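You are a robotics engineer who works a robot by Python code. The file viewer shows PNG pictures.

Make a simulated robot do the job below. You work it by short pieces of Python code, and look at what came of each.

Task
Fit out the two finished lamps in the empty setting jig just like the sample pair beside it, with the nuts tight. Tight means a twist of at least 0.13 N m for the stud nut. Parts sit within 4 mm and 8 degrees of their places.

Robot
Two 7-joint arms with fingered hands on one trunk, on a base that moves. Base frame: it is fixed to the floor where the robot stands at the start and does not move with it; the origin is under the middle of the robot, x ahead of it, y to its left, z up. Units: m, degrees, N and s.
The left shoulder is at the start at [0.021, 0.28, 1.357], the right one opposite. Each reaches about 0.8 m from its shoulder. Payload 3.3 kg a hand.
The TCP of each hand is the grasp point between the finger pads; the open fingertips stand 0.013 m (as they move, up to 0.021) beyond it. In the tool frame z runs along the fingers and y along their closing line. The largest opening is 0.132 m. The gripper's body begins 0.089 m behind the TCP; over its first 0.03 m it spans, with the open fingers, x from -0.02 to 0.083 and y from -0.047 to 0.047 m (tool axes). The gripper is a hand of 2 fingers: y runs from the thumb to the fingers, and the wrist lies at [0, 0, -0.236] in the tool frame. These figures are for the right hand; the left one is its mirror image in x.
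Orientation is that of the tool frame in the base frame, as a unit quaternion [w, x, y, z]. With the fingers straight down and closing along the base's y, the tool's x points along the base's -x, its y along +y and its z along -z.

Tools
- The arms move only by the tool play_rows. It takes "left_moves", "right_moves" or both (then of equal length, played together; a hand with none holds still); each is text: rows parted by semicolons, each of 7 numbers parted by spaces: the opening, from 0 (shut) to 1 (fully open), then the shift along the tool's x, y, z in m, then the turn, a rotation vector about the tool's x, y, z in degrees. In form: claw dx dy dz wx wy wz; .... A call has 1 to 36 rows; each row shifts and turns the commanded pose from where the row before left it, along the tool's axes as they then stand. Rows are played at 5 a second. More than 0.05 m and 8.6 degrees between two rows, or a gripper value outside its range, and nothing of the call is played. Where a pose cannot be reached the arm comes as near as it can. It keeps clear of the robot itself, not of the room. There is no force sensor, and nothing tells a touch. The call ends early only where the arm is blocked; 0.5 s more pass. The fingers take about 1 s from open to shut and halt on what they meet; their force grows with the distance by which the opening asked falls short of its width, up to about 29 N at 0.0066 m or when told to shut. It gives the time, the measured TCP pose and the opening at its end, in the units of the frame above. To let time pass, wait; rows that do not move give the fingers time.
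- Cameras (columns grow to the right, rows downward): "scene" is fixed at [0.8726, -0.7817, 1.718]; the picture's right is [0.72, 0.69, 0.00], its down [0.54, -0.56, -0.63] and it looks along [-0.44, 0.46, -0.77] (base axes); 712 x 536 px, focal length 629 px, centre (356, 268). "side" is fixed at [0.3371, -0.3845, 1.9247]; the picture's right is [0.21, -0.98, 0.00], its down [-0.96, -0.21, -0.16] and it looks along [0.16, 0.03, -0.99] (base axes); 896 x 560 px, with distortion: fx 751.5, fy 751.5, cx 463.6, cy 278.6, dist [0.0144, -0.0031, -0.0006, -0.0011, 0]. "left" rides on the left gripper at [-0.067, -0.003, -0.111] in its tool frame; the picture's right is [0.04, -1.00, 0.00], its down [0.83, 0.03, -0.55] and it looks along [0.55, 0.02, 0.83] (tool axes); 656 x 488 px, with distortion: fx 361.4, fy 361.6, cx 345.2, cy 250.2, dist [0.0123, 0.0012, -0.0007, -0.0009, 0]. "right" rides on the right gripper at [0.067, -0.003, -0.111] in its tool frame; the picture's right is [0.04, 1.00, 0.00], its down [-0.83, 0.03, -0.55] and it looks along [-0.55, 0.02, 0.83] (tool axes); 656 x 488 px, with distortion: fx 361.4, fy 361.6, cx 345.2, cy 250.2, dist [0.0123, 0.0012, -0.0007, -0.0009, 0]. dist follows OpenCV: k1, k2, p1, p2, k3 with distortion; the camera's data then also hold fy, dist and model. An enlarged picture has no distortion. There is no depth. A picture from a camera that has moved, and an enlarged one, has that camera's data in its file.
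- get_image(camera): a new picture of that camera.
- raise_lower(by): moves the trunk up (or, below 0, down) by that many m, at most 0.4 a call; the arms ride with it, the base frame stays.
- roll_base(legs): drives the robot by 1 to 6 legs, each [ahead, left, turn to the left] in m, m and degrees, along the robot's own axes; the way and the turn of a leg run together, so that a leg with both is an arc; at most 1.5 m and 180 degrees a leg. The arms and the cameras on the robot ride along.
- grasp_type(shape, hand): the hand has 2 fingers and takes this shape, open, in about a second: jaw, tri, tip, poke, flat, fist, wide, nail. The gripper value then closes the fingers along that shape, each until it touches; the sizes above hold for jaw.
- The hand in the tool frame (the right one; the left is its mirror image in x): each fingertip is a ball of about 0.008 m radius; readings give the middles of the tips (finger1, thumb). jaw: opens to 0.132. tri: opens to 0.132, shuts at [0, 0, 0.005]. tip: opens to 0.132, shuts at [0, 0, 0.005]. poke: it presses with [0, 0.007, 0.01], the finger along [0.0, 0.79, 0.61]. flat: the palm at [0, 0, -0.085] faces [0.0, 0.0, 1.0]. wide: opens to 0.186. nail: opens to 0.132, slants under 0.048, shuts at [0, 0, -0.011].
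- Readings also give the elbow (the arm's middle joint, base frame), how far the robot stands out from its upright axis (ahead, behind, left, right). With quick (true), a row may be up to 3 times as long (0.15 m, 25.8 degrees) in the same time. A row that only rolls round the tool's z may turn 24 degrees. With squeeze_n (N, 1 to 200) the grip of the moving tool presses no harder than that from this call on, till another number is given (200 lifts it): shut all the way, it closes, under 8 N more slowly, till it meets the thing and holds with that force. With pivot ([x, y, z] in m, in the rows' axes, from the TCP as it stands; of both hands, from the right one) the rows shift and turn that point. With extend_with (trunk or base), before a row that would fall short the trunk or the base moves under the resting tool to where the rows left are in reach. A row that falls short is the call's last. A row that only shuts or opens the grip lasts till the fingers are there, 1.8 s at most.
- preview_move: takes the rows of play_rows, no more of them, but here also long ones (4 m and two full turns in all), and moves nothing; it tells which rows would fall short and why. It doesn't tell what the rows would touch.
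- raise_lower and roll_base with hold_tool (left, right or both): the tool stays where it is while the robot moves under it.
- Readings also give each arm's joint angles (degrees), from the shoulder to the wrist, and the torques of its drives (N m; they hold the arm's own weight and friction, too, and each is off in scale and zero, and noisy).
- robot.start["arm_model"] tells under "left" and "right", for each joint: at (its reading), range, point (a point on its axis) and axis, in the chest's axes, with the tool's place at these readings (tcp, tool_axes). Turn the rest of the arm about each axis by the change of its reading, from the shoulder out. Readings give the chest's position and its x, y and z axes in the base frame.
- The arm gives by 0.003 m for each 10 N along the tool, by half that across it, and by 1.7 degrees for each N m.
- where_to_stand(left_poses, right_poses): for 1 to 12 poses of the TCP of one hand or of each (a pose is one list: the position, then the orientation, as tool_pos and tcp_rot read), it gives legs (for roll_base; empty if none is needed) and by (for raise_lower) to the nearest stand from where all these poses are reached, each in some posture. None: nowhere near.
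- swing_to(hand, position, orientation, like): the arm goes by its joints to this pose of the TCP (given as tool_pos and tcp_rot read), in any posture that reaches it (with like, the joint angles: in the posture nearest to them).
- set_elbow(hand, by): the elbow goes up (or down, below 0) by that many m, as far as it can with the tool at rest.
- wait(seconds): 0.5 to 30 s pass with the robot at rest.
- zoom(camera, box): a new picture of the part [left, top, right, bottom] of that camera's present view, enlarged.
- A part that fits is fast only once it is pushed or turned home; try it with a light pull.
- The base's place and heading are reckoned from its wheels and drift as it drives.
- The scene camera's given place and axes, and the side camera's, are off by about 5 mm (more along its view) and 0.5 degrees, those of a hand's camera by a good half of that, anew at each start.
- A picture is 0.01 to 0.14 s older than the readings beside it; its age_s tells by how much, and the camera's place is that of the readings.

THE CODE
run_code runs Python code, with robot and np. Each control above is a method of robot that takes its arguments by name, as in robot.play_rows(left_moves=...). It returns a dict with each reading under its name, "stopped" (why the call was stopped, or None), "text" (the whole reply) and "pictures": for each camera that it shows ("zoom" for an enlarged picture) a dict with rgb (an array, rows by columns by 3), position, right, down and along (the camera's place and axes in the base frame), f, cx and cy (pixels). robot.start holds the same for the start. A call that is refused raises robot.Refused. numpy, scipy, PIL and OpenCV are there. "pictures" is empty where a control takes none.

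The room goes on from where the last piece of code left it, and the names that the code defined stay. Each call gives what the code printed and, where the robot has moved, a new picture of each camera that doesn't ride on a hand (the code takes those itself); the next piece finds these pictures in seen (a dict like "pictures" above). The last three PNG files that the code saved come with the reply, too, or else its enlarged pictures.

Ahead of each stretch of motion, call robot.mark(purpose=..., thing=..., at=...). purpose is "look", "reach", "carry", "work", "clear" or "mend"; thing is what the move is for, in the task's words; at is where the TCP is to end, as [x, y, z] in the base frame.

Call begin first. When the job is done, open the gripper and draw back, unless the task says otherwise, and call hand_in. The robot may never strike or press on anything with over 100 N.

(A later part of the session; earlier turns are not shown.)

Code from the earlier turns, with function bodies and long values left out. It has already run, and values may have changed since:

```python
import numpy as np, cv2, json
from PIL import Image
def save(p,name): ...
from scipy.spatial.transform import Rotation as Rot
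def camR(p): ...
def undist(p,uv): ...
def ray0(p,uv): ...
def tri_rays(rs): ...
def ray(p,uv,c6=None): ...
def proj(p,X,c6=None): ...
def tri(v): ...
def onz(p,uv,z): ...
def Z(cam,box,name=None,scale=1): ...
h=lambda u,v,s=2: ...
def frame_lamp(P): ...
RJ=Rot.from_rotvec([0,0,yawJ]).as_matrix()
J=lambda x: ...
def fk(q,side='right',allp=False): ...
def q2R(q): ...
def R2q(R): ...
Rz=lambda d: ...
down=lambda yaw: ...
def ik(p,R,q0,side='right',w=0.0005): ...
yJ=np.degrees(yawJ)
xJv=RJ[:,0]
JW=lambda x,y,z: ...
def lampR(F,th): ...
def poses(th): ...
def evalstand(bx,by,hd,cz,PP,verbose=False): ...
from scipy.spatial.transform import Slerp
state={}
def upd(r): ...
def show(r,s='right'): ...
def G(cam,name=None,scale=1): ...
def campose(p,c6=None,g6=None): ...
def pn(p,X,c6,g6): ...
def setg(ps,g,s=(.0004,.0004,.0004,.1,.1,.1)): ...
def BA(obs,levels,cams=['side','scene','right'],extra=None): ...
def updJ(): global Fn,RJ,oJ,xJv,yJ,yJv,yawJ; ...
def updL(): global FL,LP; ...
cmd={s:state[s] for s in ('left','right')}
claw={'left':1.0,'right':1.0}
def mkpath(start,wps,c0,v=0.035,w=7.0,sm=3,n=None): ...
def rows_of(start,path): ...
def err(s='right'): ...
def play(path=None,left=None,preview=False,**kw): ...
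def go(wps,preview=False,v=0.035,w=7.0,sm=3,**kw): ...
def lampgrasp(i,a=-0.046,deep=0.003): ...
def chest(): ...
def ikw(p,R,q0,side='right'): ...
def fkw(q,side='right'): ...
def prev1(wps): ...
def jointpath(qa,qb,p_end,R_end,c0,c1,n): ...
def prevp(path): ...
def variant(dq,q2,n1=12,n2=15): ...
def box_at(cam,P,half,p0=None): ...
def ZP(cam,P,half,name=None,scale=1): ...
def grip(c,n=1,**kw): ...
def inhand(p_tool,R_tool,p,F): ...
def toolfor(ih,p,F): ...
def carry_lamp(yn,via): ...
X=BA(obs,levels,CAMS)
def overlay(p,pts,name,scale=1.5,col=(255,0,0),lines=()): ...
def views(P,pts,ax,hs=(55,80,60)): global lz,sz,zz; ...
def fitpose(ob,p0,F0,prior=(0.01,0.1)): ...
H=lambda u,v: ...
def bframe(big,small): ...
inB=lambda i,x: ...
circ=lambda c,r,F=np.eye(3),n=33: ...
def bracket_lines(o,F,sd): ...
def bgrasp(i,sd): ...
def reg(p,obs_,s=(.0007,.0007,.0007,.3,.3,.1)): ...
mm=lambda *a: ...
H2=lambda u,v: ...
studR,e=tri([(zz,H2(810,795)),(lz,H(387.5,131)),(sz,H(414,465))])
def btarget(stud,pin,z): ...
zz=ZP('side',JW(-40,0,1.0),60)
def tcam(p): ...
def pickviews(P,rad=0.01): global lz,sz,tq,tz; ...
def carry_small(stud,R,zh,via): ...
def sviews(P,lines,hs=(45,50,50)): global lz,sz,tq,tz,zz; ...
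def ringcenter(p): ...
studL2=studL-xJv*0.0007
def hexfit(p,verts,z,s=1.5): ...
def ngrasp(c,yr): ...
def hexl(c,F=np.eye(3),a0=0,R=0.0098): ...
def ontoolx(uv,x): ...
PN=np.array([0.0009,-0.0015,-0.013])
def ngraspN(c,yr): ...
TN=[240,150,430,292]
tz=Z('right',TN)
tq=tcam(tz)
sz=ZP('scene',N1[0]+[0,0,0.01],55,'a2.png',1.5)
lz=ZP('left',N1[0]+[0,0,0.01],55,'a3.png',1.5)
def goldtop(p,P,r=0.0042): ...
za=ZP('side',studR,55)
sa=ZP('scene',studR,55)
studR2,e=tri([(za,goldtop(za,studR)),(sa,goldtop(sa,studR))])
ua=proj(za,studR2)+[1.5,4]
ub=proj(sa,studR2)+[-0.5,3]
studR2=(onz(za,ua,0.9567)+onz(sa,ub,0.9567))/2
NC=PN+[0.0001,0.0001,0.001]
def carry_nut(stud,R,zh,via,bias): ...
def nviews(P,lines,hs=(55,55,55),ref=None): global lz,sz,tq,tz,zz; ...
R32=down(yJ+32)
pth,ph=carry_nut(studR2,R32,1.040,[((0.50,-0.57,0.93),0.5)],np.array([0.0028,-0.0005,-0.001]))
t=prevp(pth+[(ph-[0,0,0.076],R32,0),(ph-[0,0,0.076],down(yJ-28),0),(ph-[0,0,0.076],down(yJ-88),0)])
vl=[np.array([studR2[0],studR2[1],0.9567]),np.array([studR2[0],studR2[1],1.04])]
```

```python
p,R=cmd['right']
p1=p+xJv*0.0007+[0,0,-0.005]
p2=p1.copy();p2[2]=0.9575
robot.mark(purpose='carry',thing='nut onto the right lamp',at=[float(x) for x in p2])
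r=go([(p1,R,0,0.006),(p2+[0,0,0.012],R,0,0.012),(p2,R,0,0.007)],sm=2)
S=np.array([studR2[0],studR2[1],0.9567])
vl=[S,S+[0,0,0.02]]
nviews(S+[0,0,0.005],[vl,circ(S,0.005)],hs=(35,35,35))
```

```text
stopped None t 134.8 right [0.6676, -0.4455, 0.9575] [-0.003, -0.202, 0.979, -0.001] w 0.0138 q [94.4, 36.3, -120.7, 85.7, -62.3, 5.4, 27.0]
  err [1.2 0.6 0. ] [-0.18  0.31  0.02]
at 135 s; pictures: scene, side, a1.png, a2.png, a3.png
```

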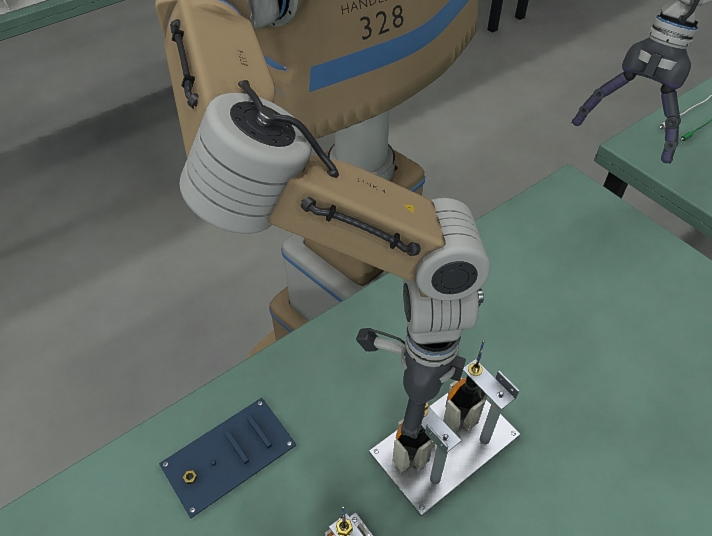

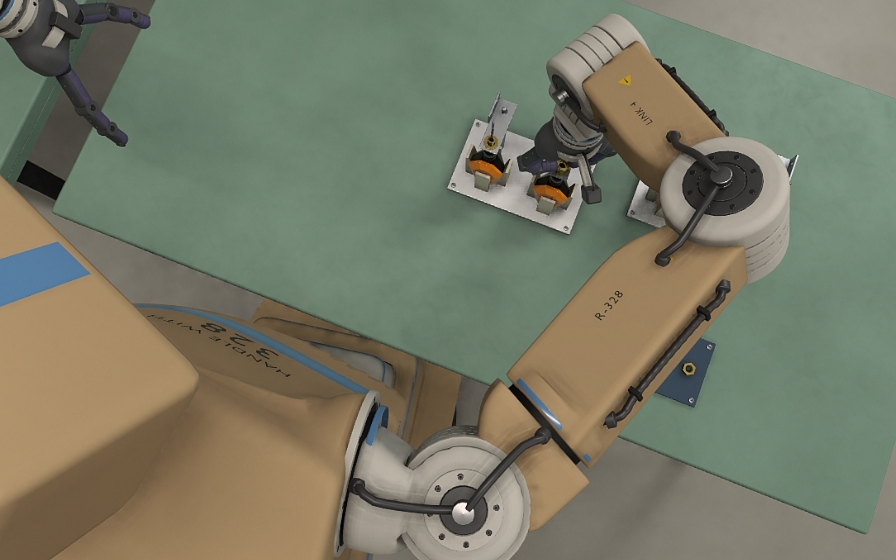

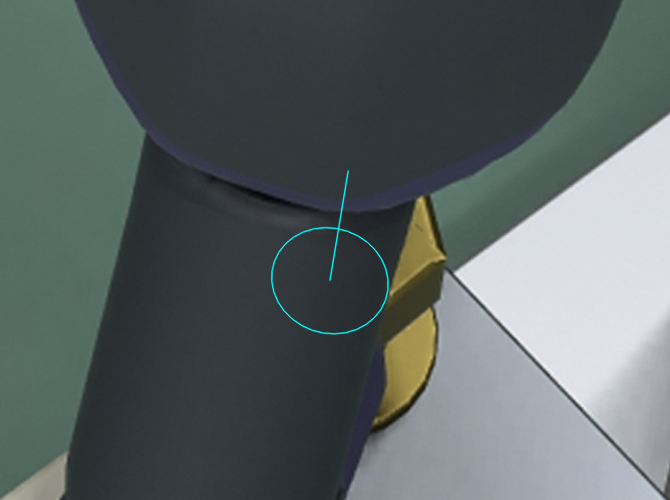

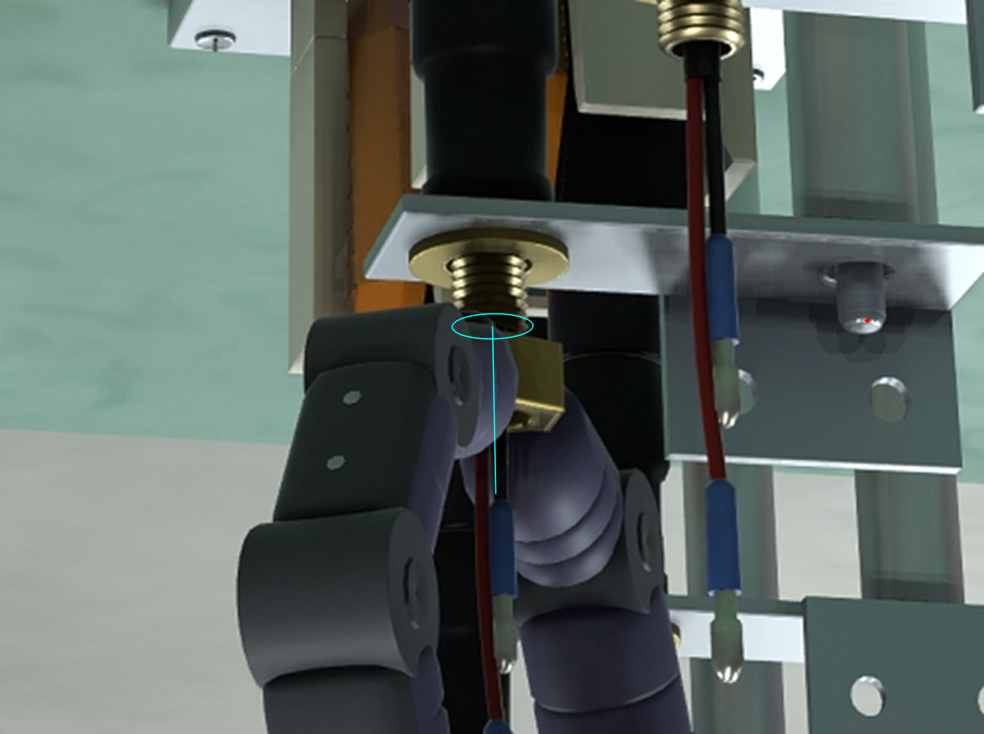

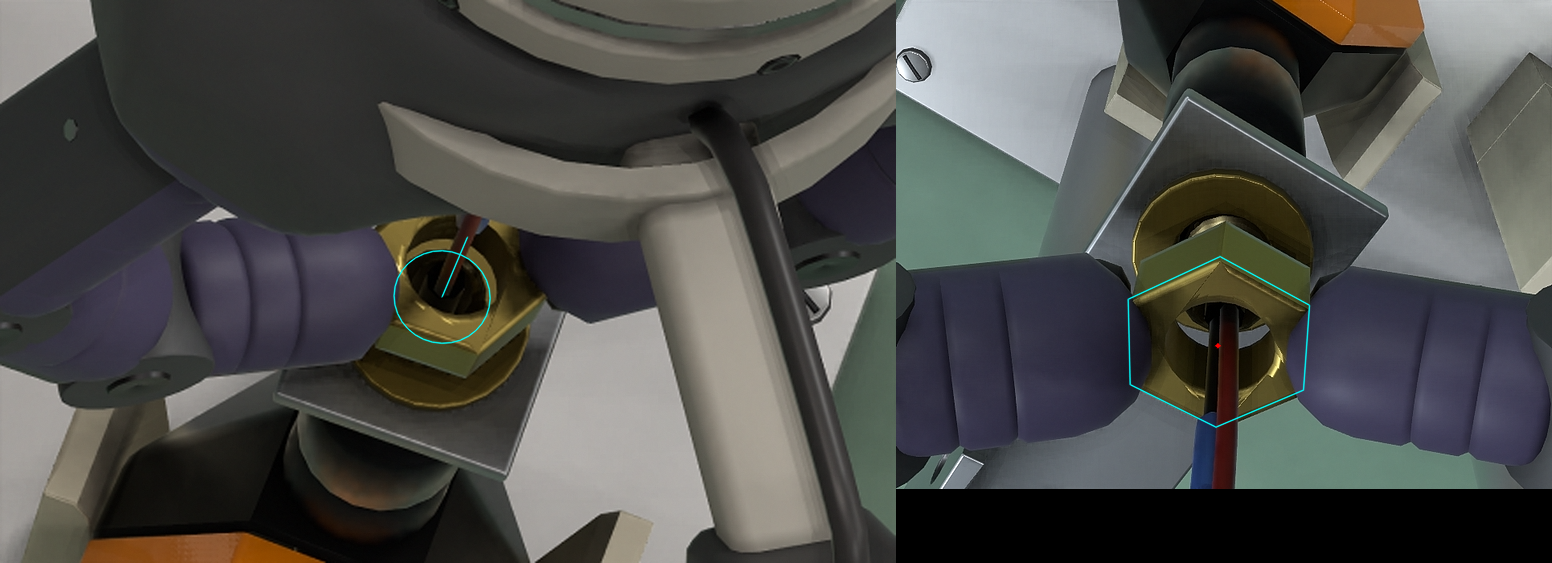

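```python
print(TN)
tz=Z('right',TN);tq=tcam(tz)
u=proj(tq,NC)
# tighter zoom
cx=TN[0]+(TN[2]-TN[0])*u[0]/656; cy=TN[1]+(TN[3]-TN[1])*(u[1]-50)/489
TN2=[cx-55,cy-41,cx+55,cy+41];print(TN2)
tz=Z('right',TN2);tq=tcam(tz)
overlay(tq,[NC],'a1.png',1.5,lines=[hexl(NC),circ(NC+[0,0,0.008],0.00525),circ(NC+[0,0,0.010],0.005)])
overlay(tq,[],'a2.png',1.5)
lz=ZP('left',S+[0,0,0.004],22);overlay(lz,[],'a3.png',1.5,lines=[circ(S,0.005)])
```

```text
[240, 150, 430, 292]
[np.float64(278.10660594556236), np.float64(194.7466283602618), np.float64(388.10660594556236), np.float64(276.7466283602618)]
at 135 s; pictures: a1.png, a2.png, a3.png
```

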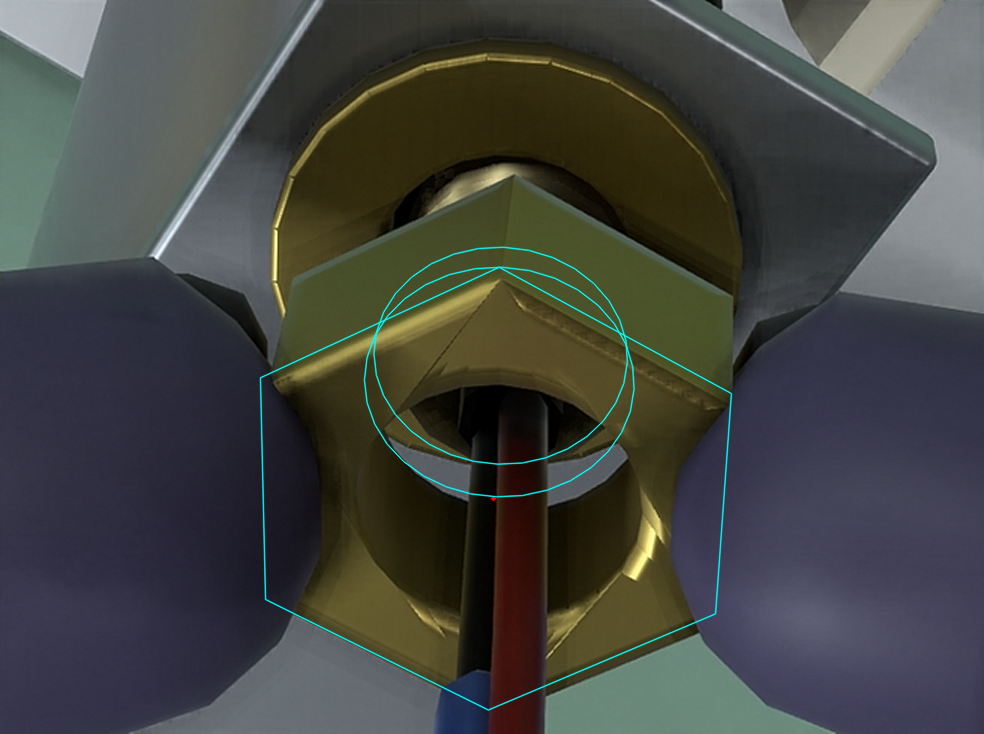

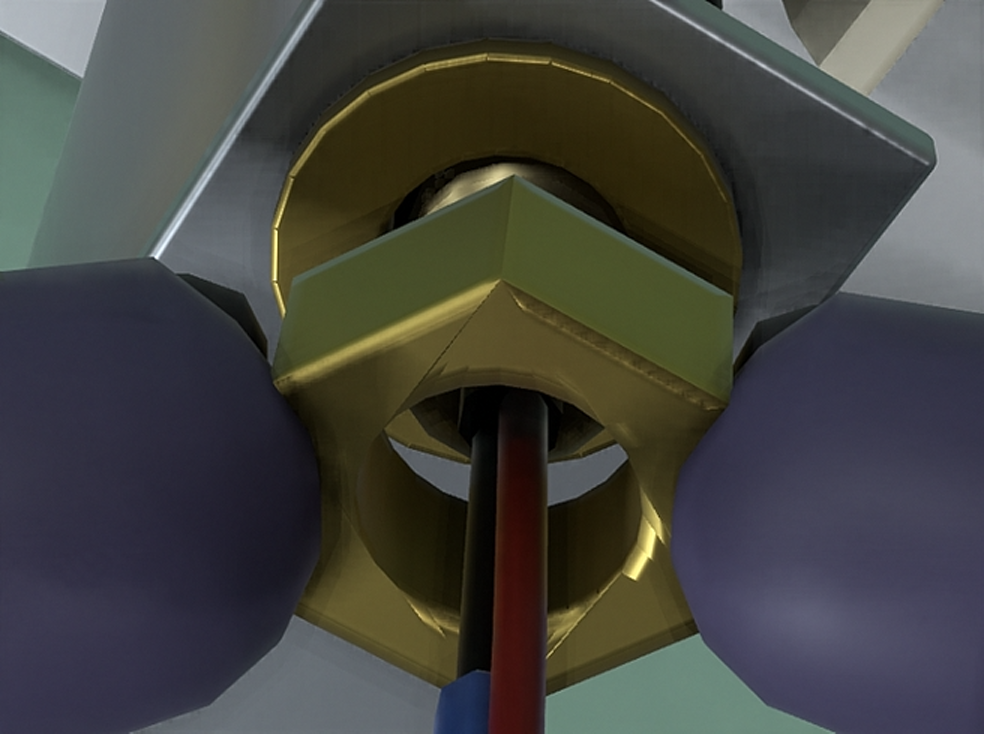

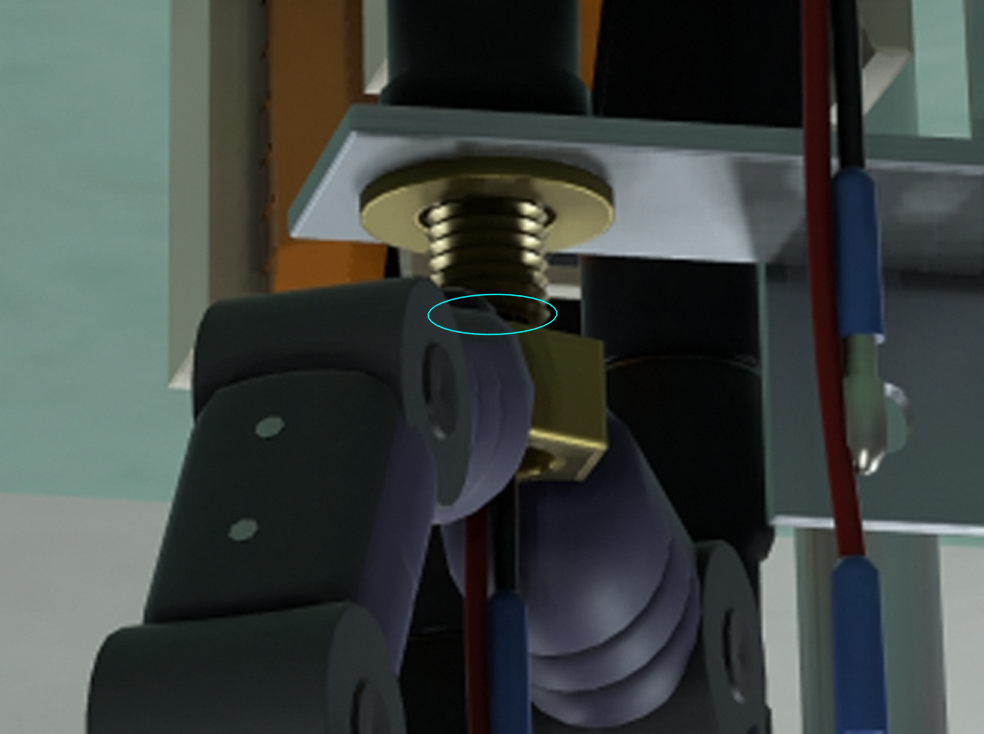

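```python
PV=np.array([0,-0.0007,0])
p,R=cmd['right'];axR=p+R@PV
def pose_on(ax,yr,z):
    R=down(yJ+yr);q=ax-R@PV;q[2]=z;return q,R
path=[(*pose_on(axR,32,z),0) for z in (0.9555,0.954,0.953)]
ys=np.linspace(32,-86,15)[1:]
path+=[(*pose_on(axR,y,0.953-0.0006*(i+1)/14),0) for i,y in enumerate(ys)]
robot.mark(purpose='work',thing='start the nut on the right lamp stud',at=[float(x) for x in path[-1][0]])
r=play(path);print(r['right_joint torques'])
def nv(S,hs=(30,22,35),tb=None):
    global sz,lz,zz,tz,tq
    P=S+[0,0,0.003]
    sz=ZP('scene',P,hs[0]);lz=ZP('left',P,hs[1]);zz=ZP('side',P,hs[2]);tz=Z('right',TN if tb is None else tb);tq=tcam(tz)
    a=overlay(sz,[],None,1);b=overlay(lz,[],None,1.5)[::-1,::-1];c=overlay(zz,[],None,1);d=overlay(tq,[NC],None,1.5,lines=[hexl(NC)])
    Image.fromarray(np.hstack([a[:536],c[:536,150:750]])).save('a1.png');Image.fromarray(np.ascontiguousarray(b)).save('a2.png');Image.fromarray(d).save('a3.png')
nv(S)
```

```text
stopped None t 138.5 right [0.6691, -0.4478, 0.9532] [-0.002, 0.736, 0.677, -0.002] w 0.0138 q [84.1, 38.9, -101.3, 81.7, -74.4, -2.4, 138.3]
  err [ 1.7 -1.   0.8] [ 0.01  0.32 -0.08]
[13.13, -0.56, 4.79, 0.42, -0.07, -0.12, 0.08]
at 138 s; pictures: scene, side, a1.png, a2.png, a3.png
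```

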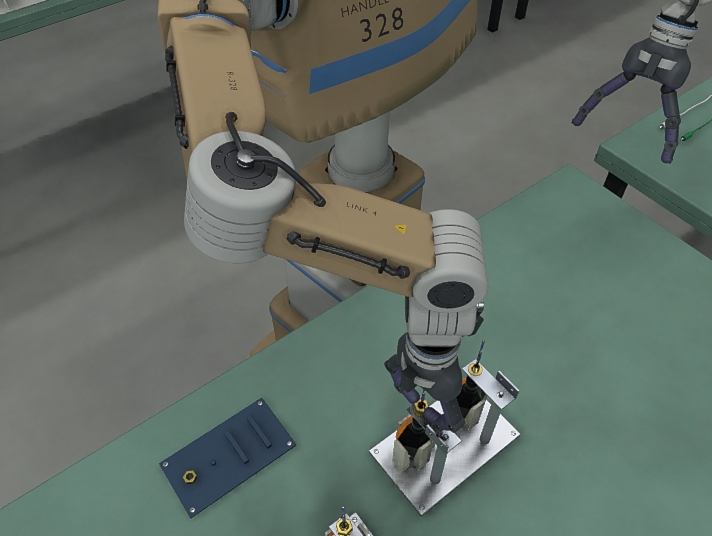

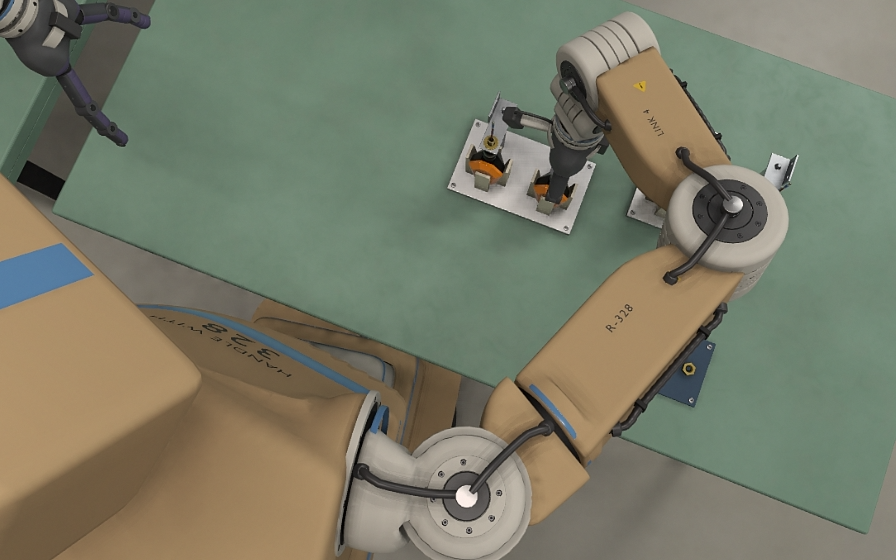

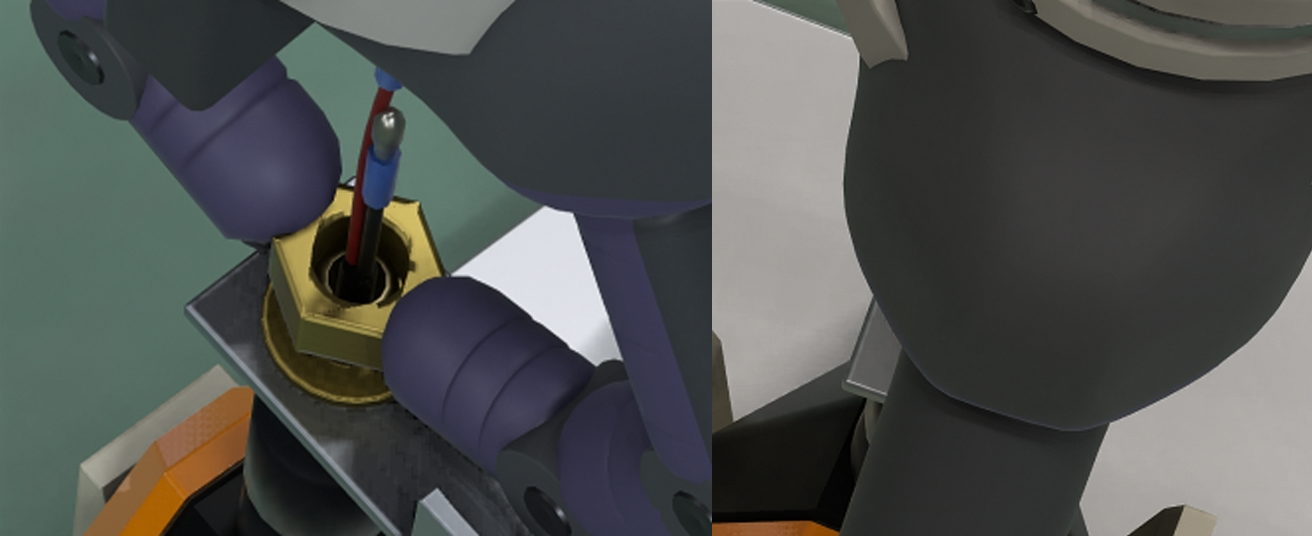

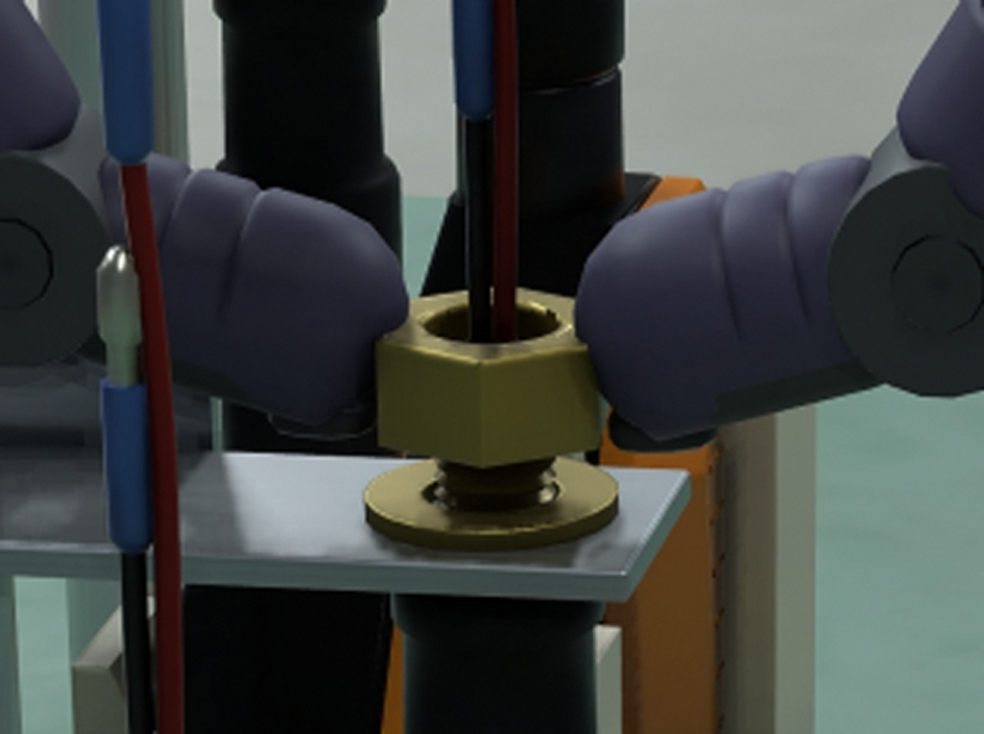

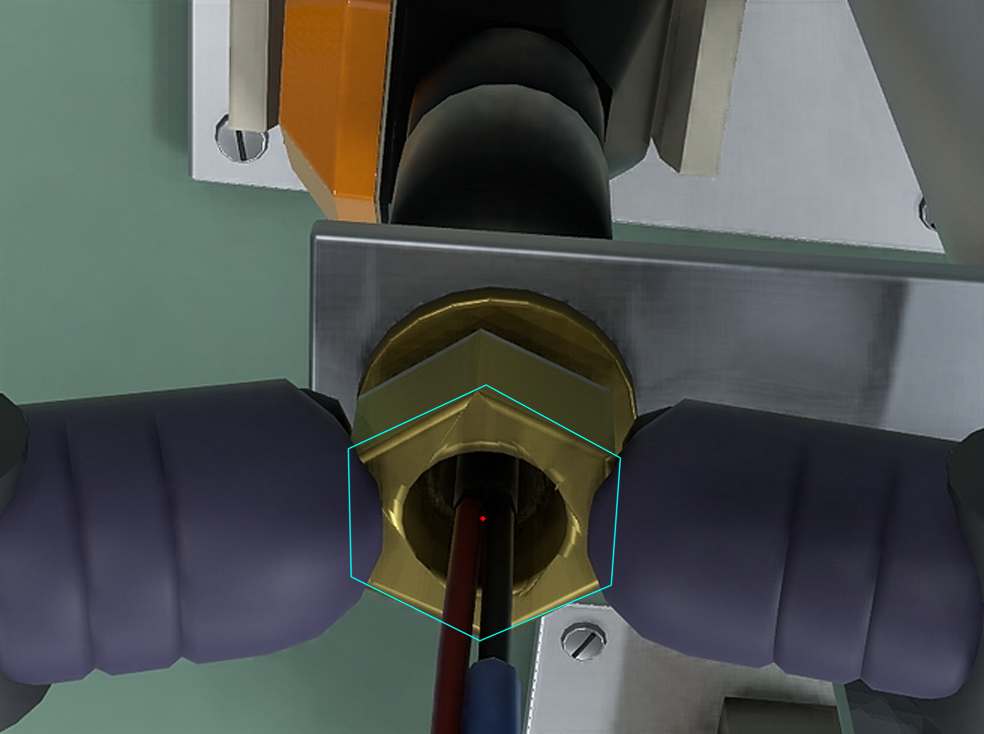

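```python
try:
    print(robot.preview_move(right_moves='0.2 0 0 0 0 0 -24; 0.2 0 0 0 0 0 -24',pivot=[0,-0.0007,0])['text'])
except Exception as e: print('ref',e)
lz0=lz
```

```text
every row is in reach
right fingertips at the last pose, as now bent (base frame): [[0.679, -0.436, 0.964], [0.657, -0.457, 0.965]]
at 138 s; pictures: scene, side
```

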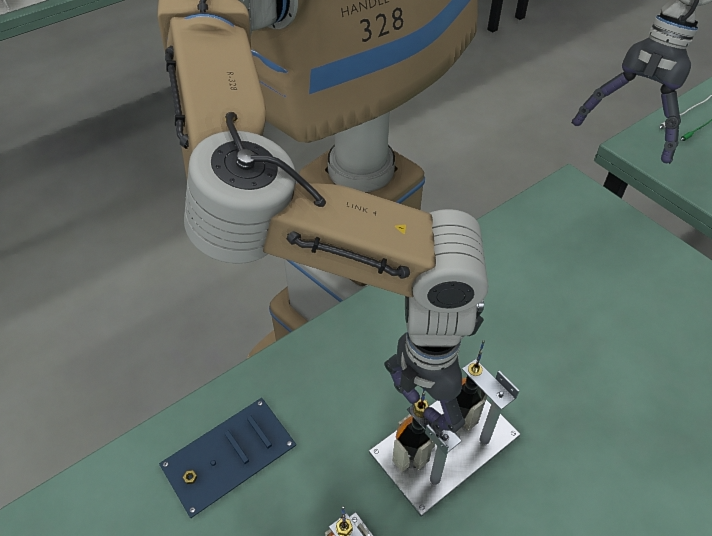

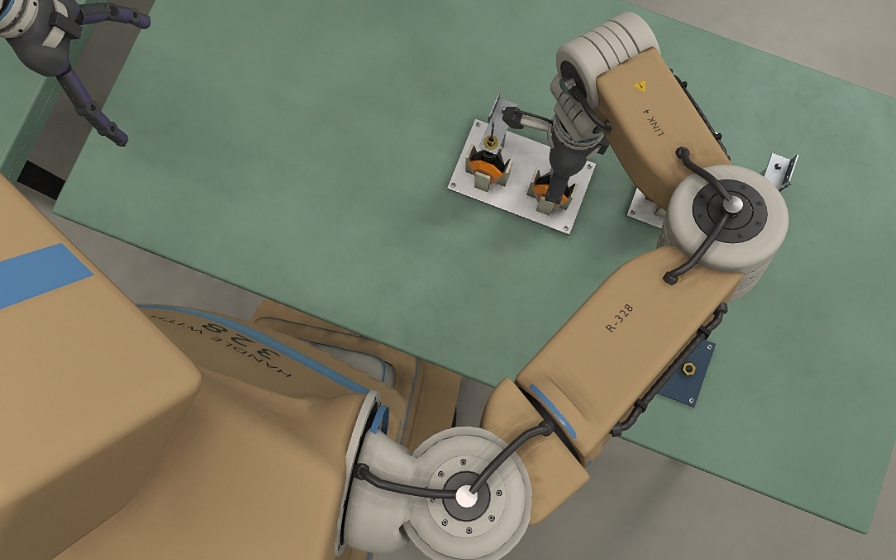

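```python
cO=0.024/0.132
def rolls(rows,**kw):
    """rows: list of (claw,dx,dy,dz,wz) about the pinch centre PV"""
    txt='; '.join('%.4f %.5f %.5f %.5f 0 0 %.3f'%tuple(x) for x in rows)
    r=upd(robot.play_rows(right_moves=txt,pivot=[float(x) for x in PV],**kw))
    p,R=cmd['right'];q=p+R@PV
    for c,dx,dy,dz,w in rows:
        q=q+R@np.array([dx,dy,dz]);R=R@Rot.from_euler('z',w,degrees=True).as_matrix()
    cmd['right']=(q-R@PV,R);claw['right']=rows[-1][0];show(r);print('  err',*err(),'tq',r['right_joint torques'])
    extra=[l for l in r['text'].split('\n') if ':' not in l or not l.split(':')[0].strip() in r]
    if extra: print(extra)
    return r
def back(dz=0,dx=0,dy=0): return [(cO,0,0,0,0),(cO,dx,dy,dz,-8)]+[(cO,0,0,0,-w) for w in (22,24,24,24,18)]
def fwd(c=0): return [(c,0,0,0,0)]+[(c,0,0,0,w) for w in (18,24,24,24,22,8)]
robot.mark(purpose='work',thing='run the nut down the right lamp stud',at=[float(x) for x in cmd['right'][0]])
try:
    r=rolls(back(0.0005))
except robot.Refused as e:
    print('refused',e)
nv(S)
```

```text
stopped None t 141.0 right [0.6683, -0.4453, 0.953] [-0.002, -0.221, 0.975, -0.001] w 0.0231 q [94.8, 36.1, -121.6, 85.9, -61.5, 5.6, 25.3]
  err [1.9 0.8 1.1] [-0.16  0.2   0.25] tq [13.23, -0.56, 4.37, -0.01, -0.25, -0.1, 0.09]
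at 141 s; pictures: scene, side, a1.png, a2.png, a3.png
```

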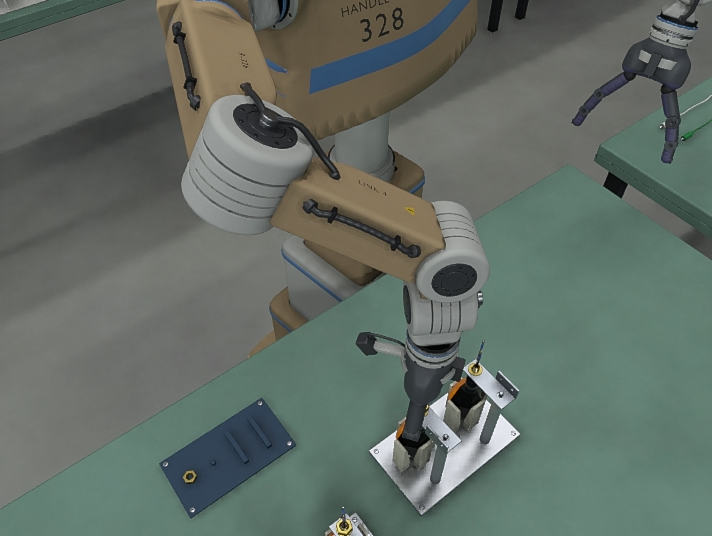

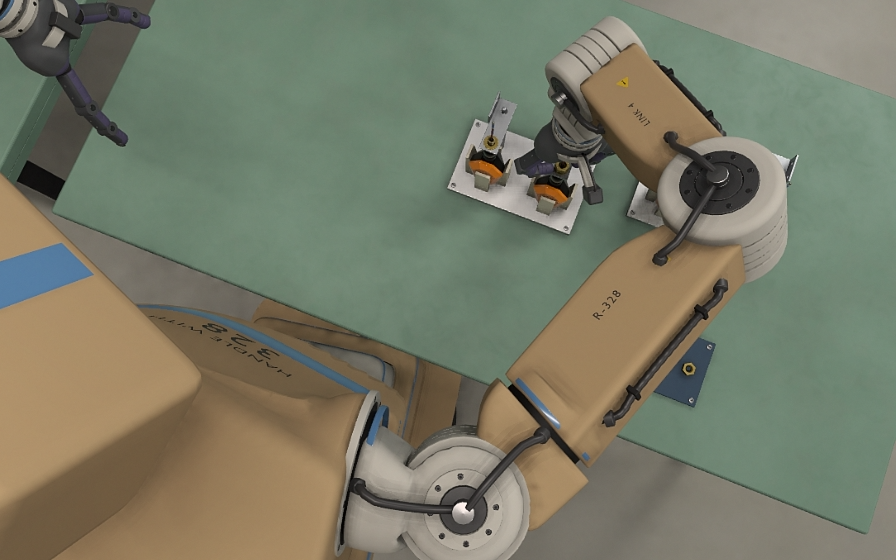

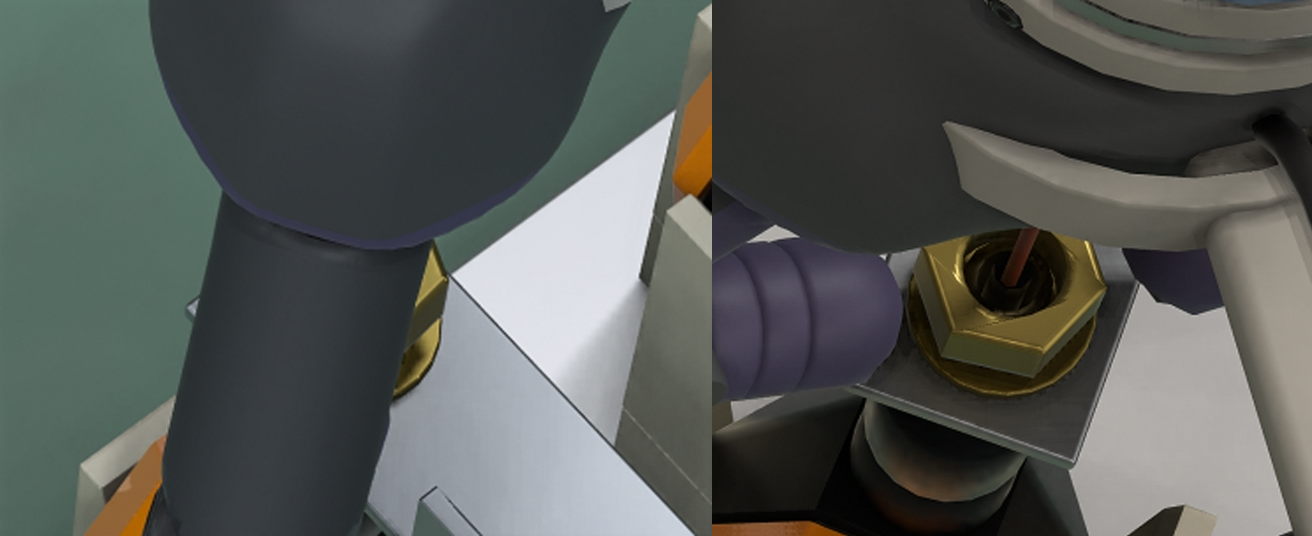

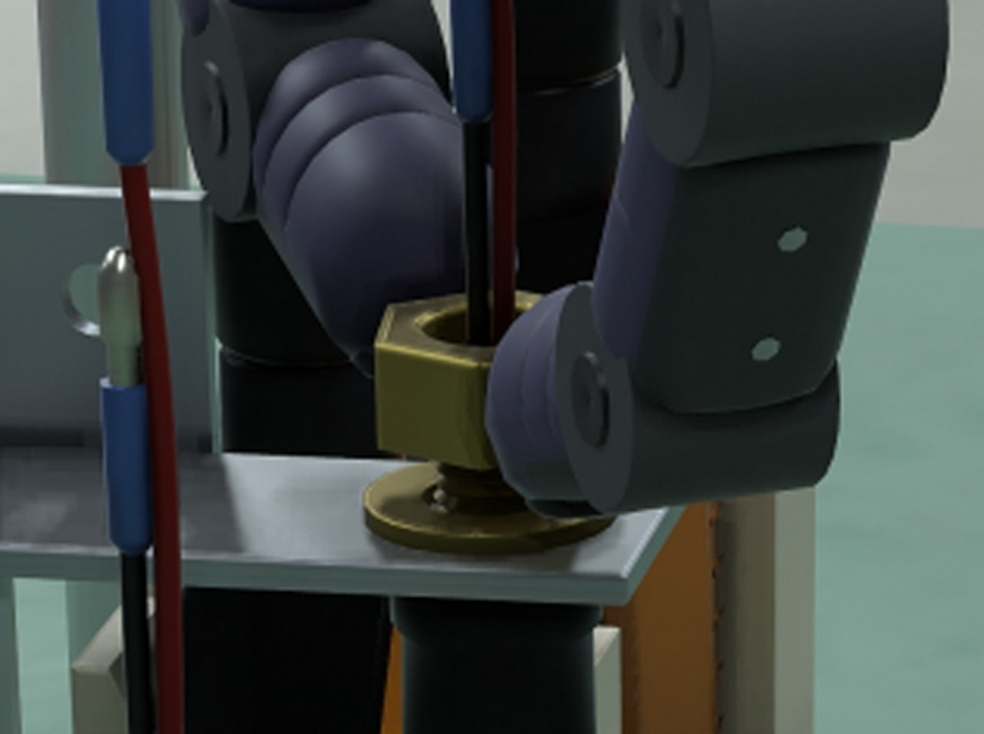

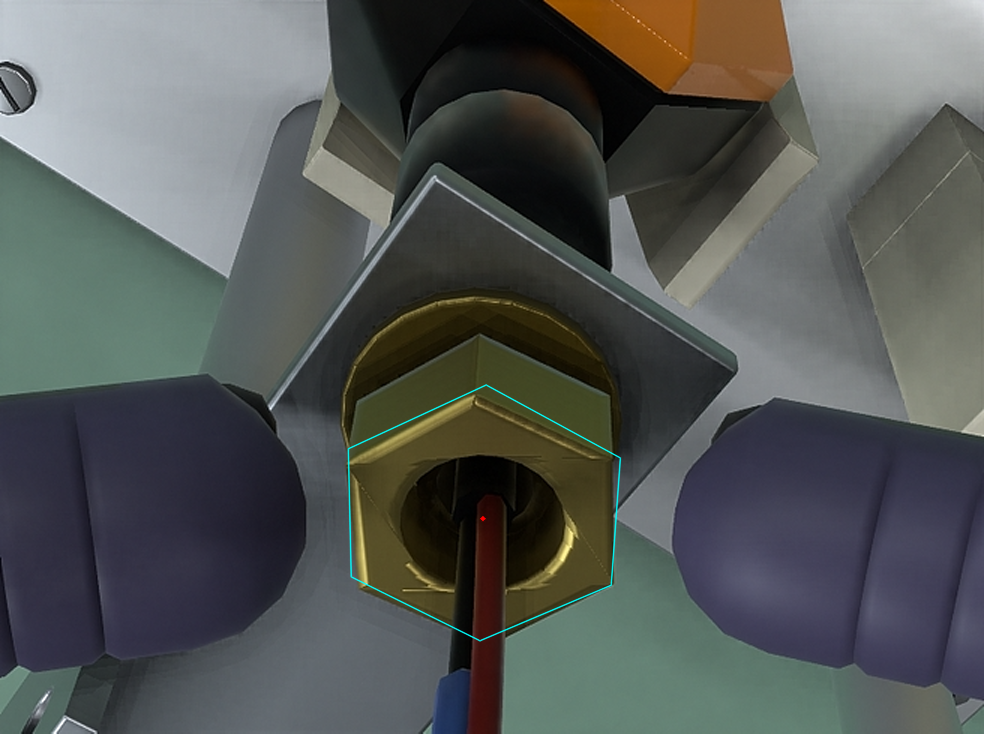

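```python
r=rolls(fwd()+back(0.0004)+fwd(),squeeze_n=8)
nv(S)
```

```text
stopped None t 147.4 right [0.6688, -0.4466, 0.9526] [0.001, 0.735, 0.678, -0.002] w 0.0128 q [84.7, 39.0, -102.0, 82.3, -74.2, -2.3, 138.8]
  err [1.4 0.2 1.1] [-0.24  0.09  0.09] tq [12.41, -0.57, 4.48, 0.46, -0.17, 0.11, 0.07]
at 147 s; pictures: scene, side, a1.png, a2.png, a3.png
```

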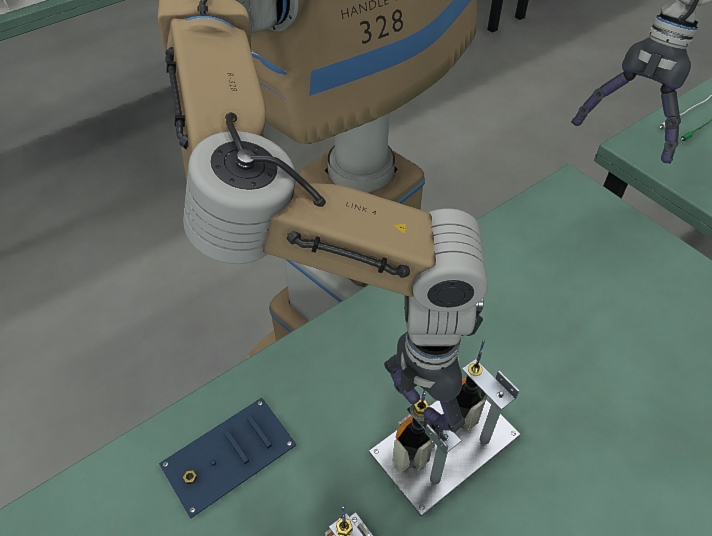

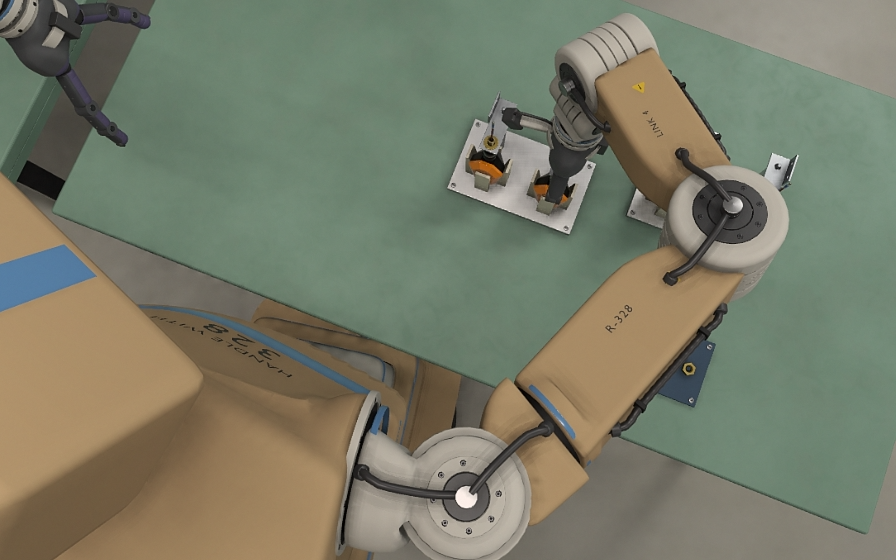

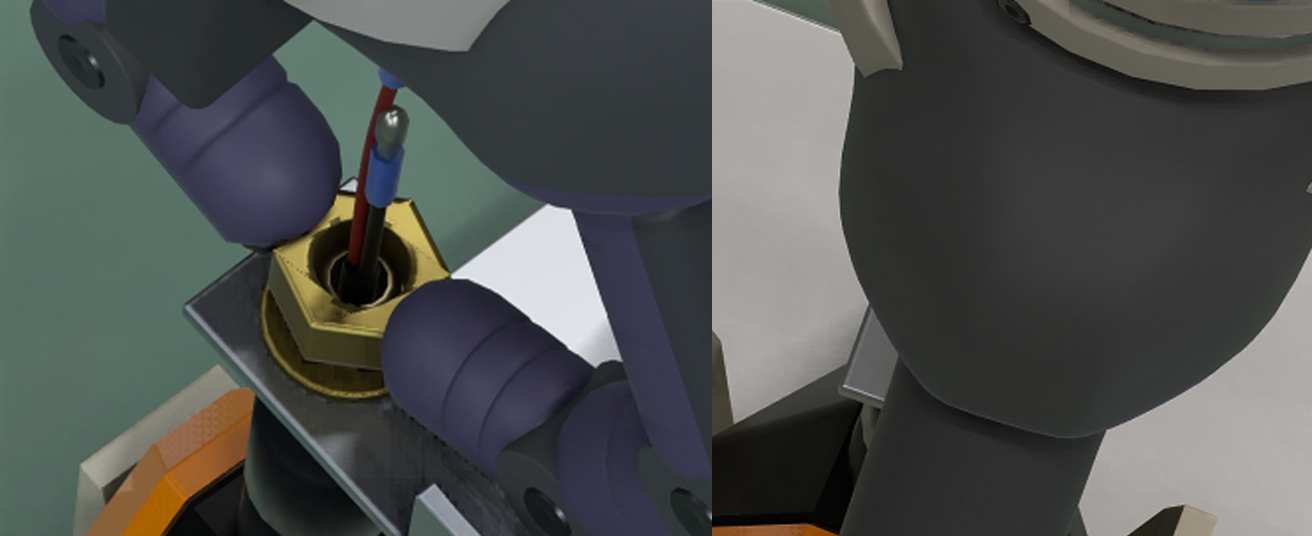

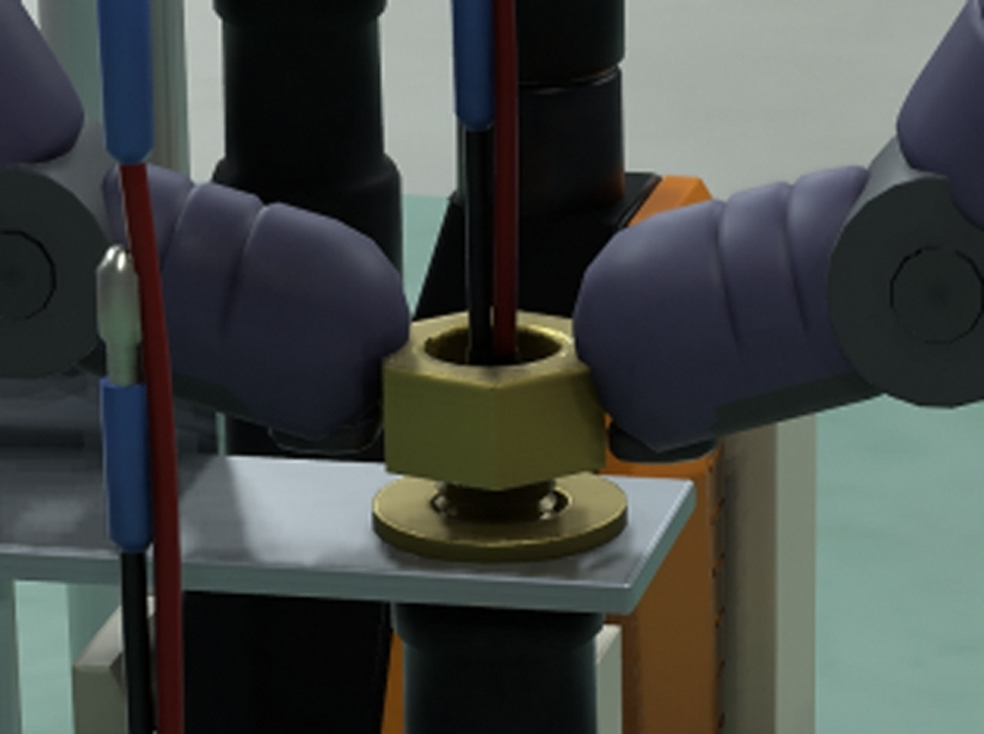

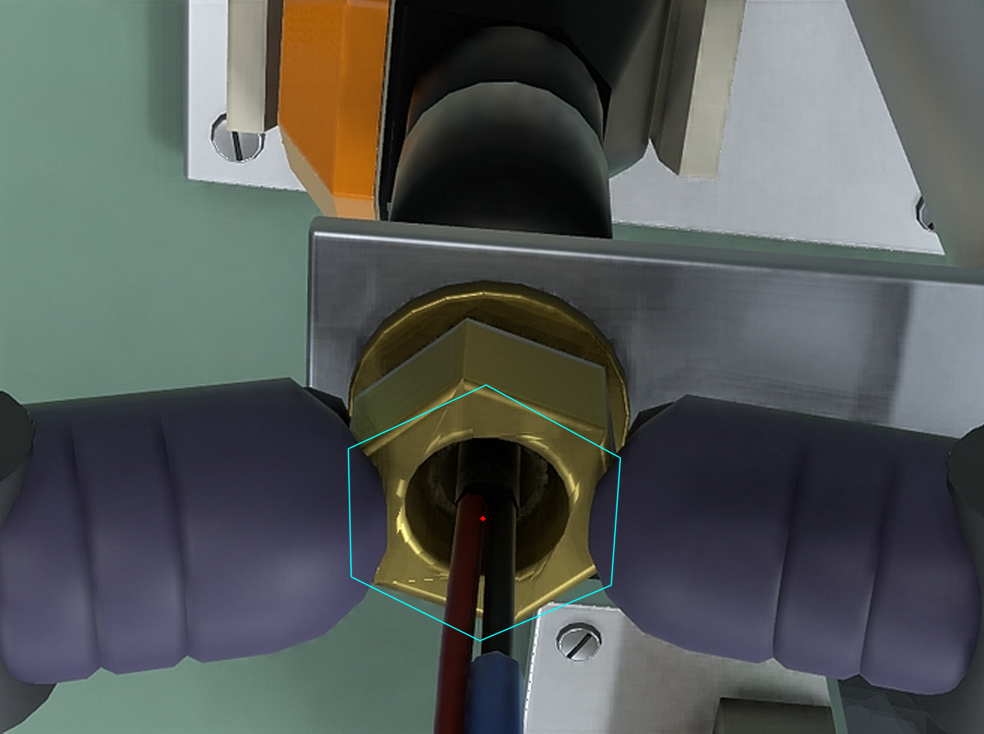

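```python
for i in range(3):
    r=rolls(back(0.0004 if i<2 else 0.0003)+fwd()+back(0.0004 if i<2 else 0.0003)+fwd())
    if r['stopped']: break
print(cmd['right'][0])
nv(S)
```

```text
stopped None t 156.4 right [0.6692, -0.4458, 0.9521] [0.001, 0.736, 0.677, -0.005] w 0.0129 q [84.6, 38.9, -101.4, 82.4, -74.8, -2.6, 138.9]
  err [1.8 1.  1.4] [-0.47  0.34 -0.08] tq [12.6, -0.26, 4.53, 0.62, -0.25, 0.08, 0.09]
stopped None t 165.6 right [0.668, -0.4464, 0.9507] [0.002, 0.738, 0.675, -0.003] w 0.0134 q [85.0, 39.0, -102.1, 82.8, -74.4, -2.4, 139.5]
  err [0.6 0.4 0.8] [-0.4  0.1 -0.4] tq [12.27, 0.11, 4.51, 0.84, -0.17, 0.05, 0.11]
stopped None t 174.5 right [0.6679, -0.446, 0.951] [0.0, 0.738, 0.675, -0.002] w 0.0135 q [83.8, 39.0, -100.5, 82.0, -75.1, -3.0, 138.8]
  err [0.5 0.8 1.7] [-0.16  0.17 -0.4 ] tq [10.95, 0.39, 3.47, 0.96, -0.4, 0.01, 0.09]
[ 0.6674 -0.4468  0.9493]
at 174 s; pictures: scene, side, a1.png, a2.png, a3.png
```

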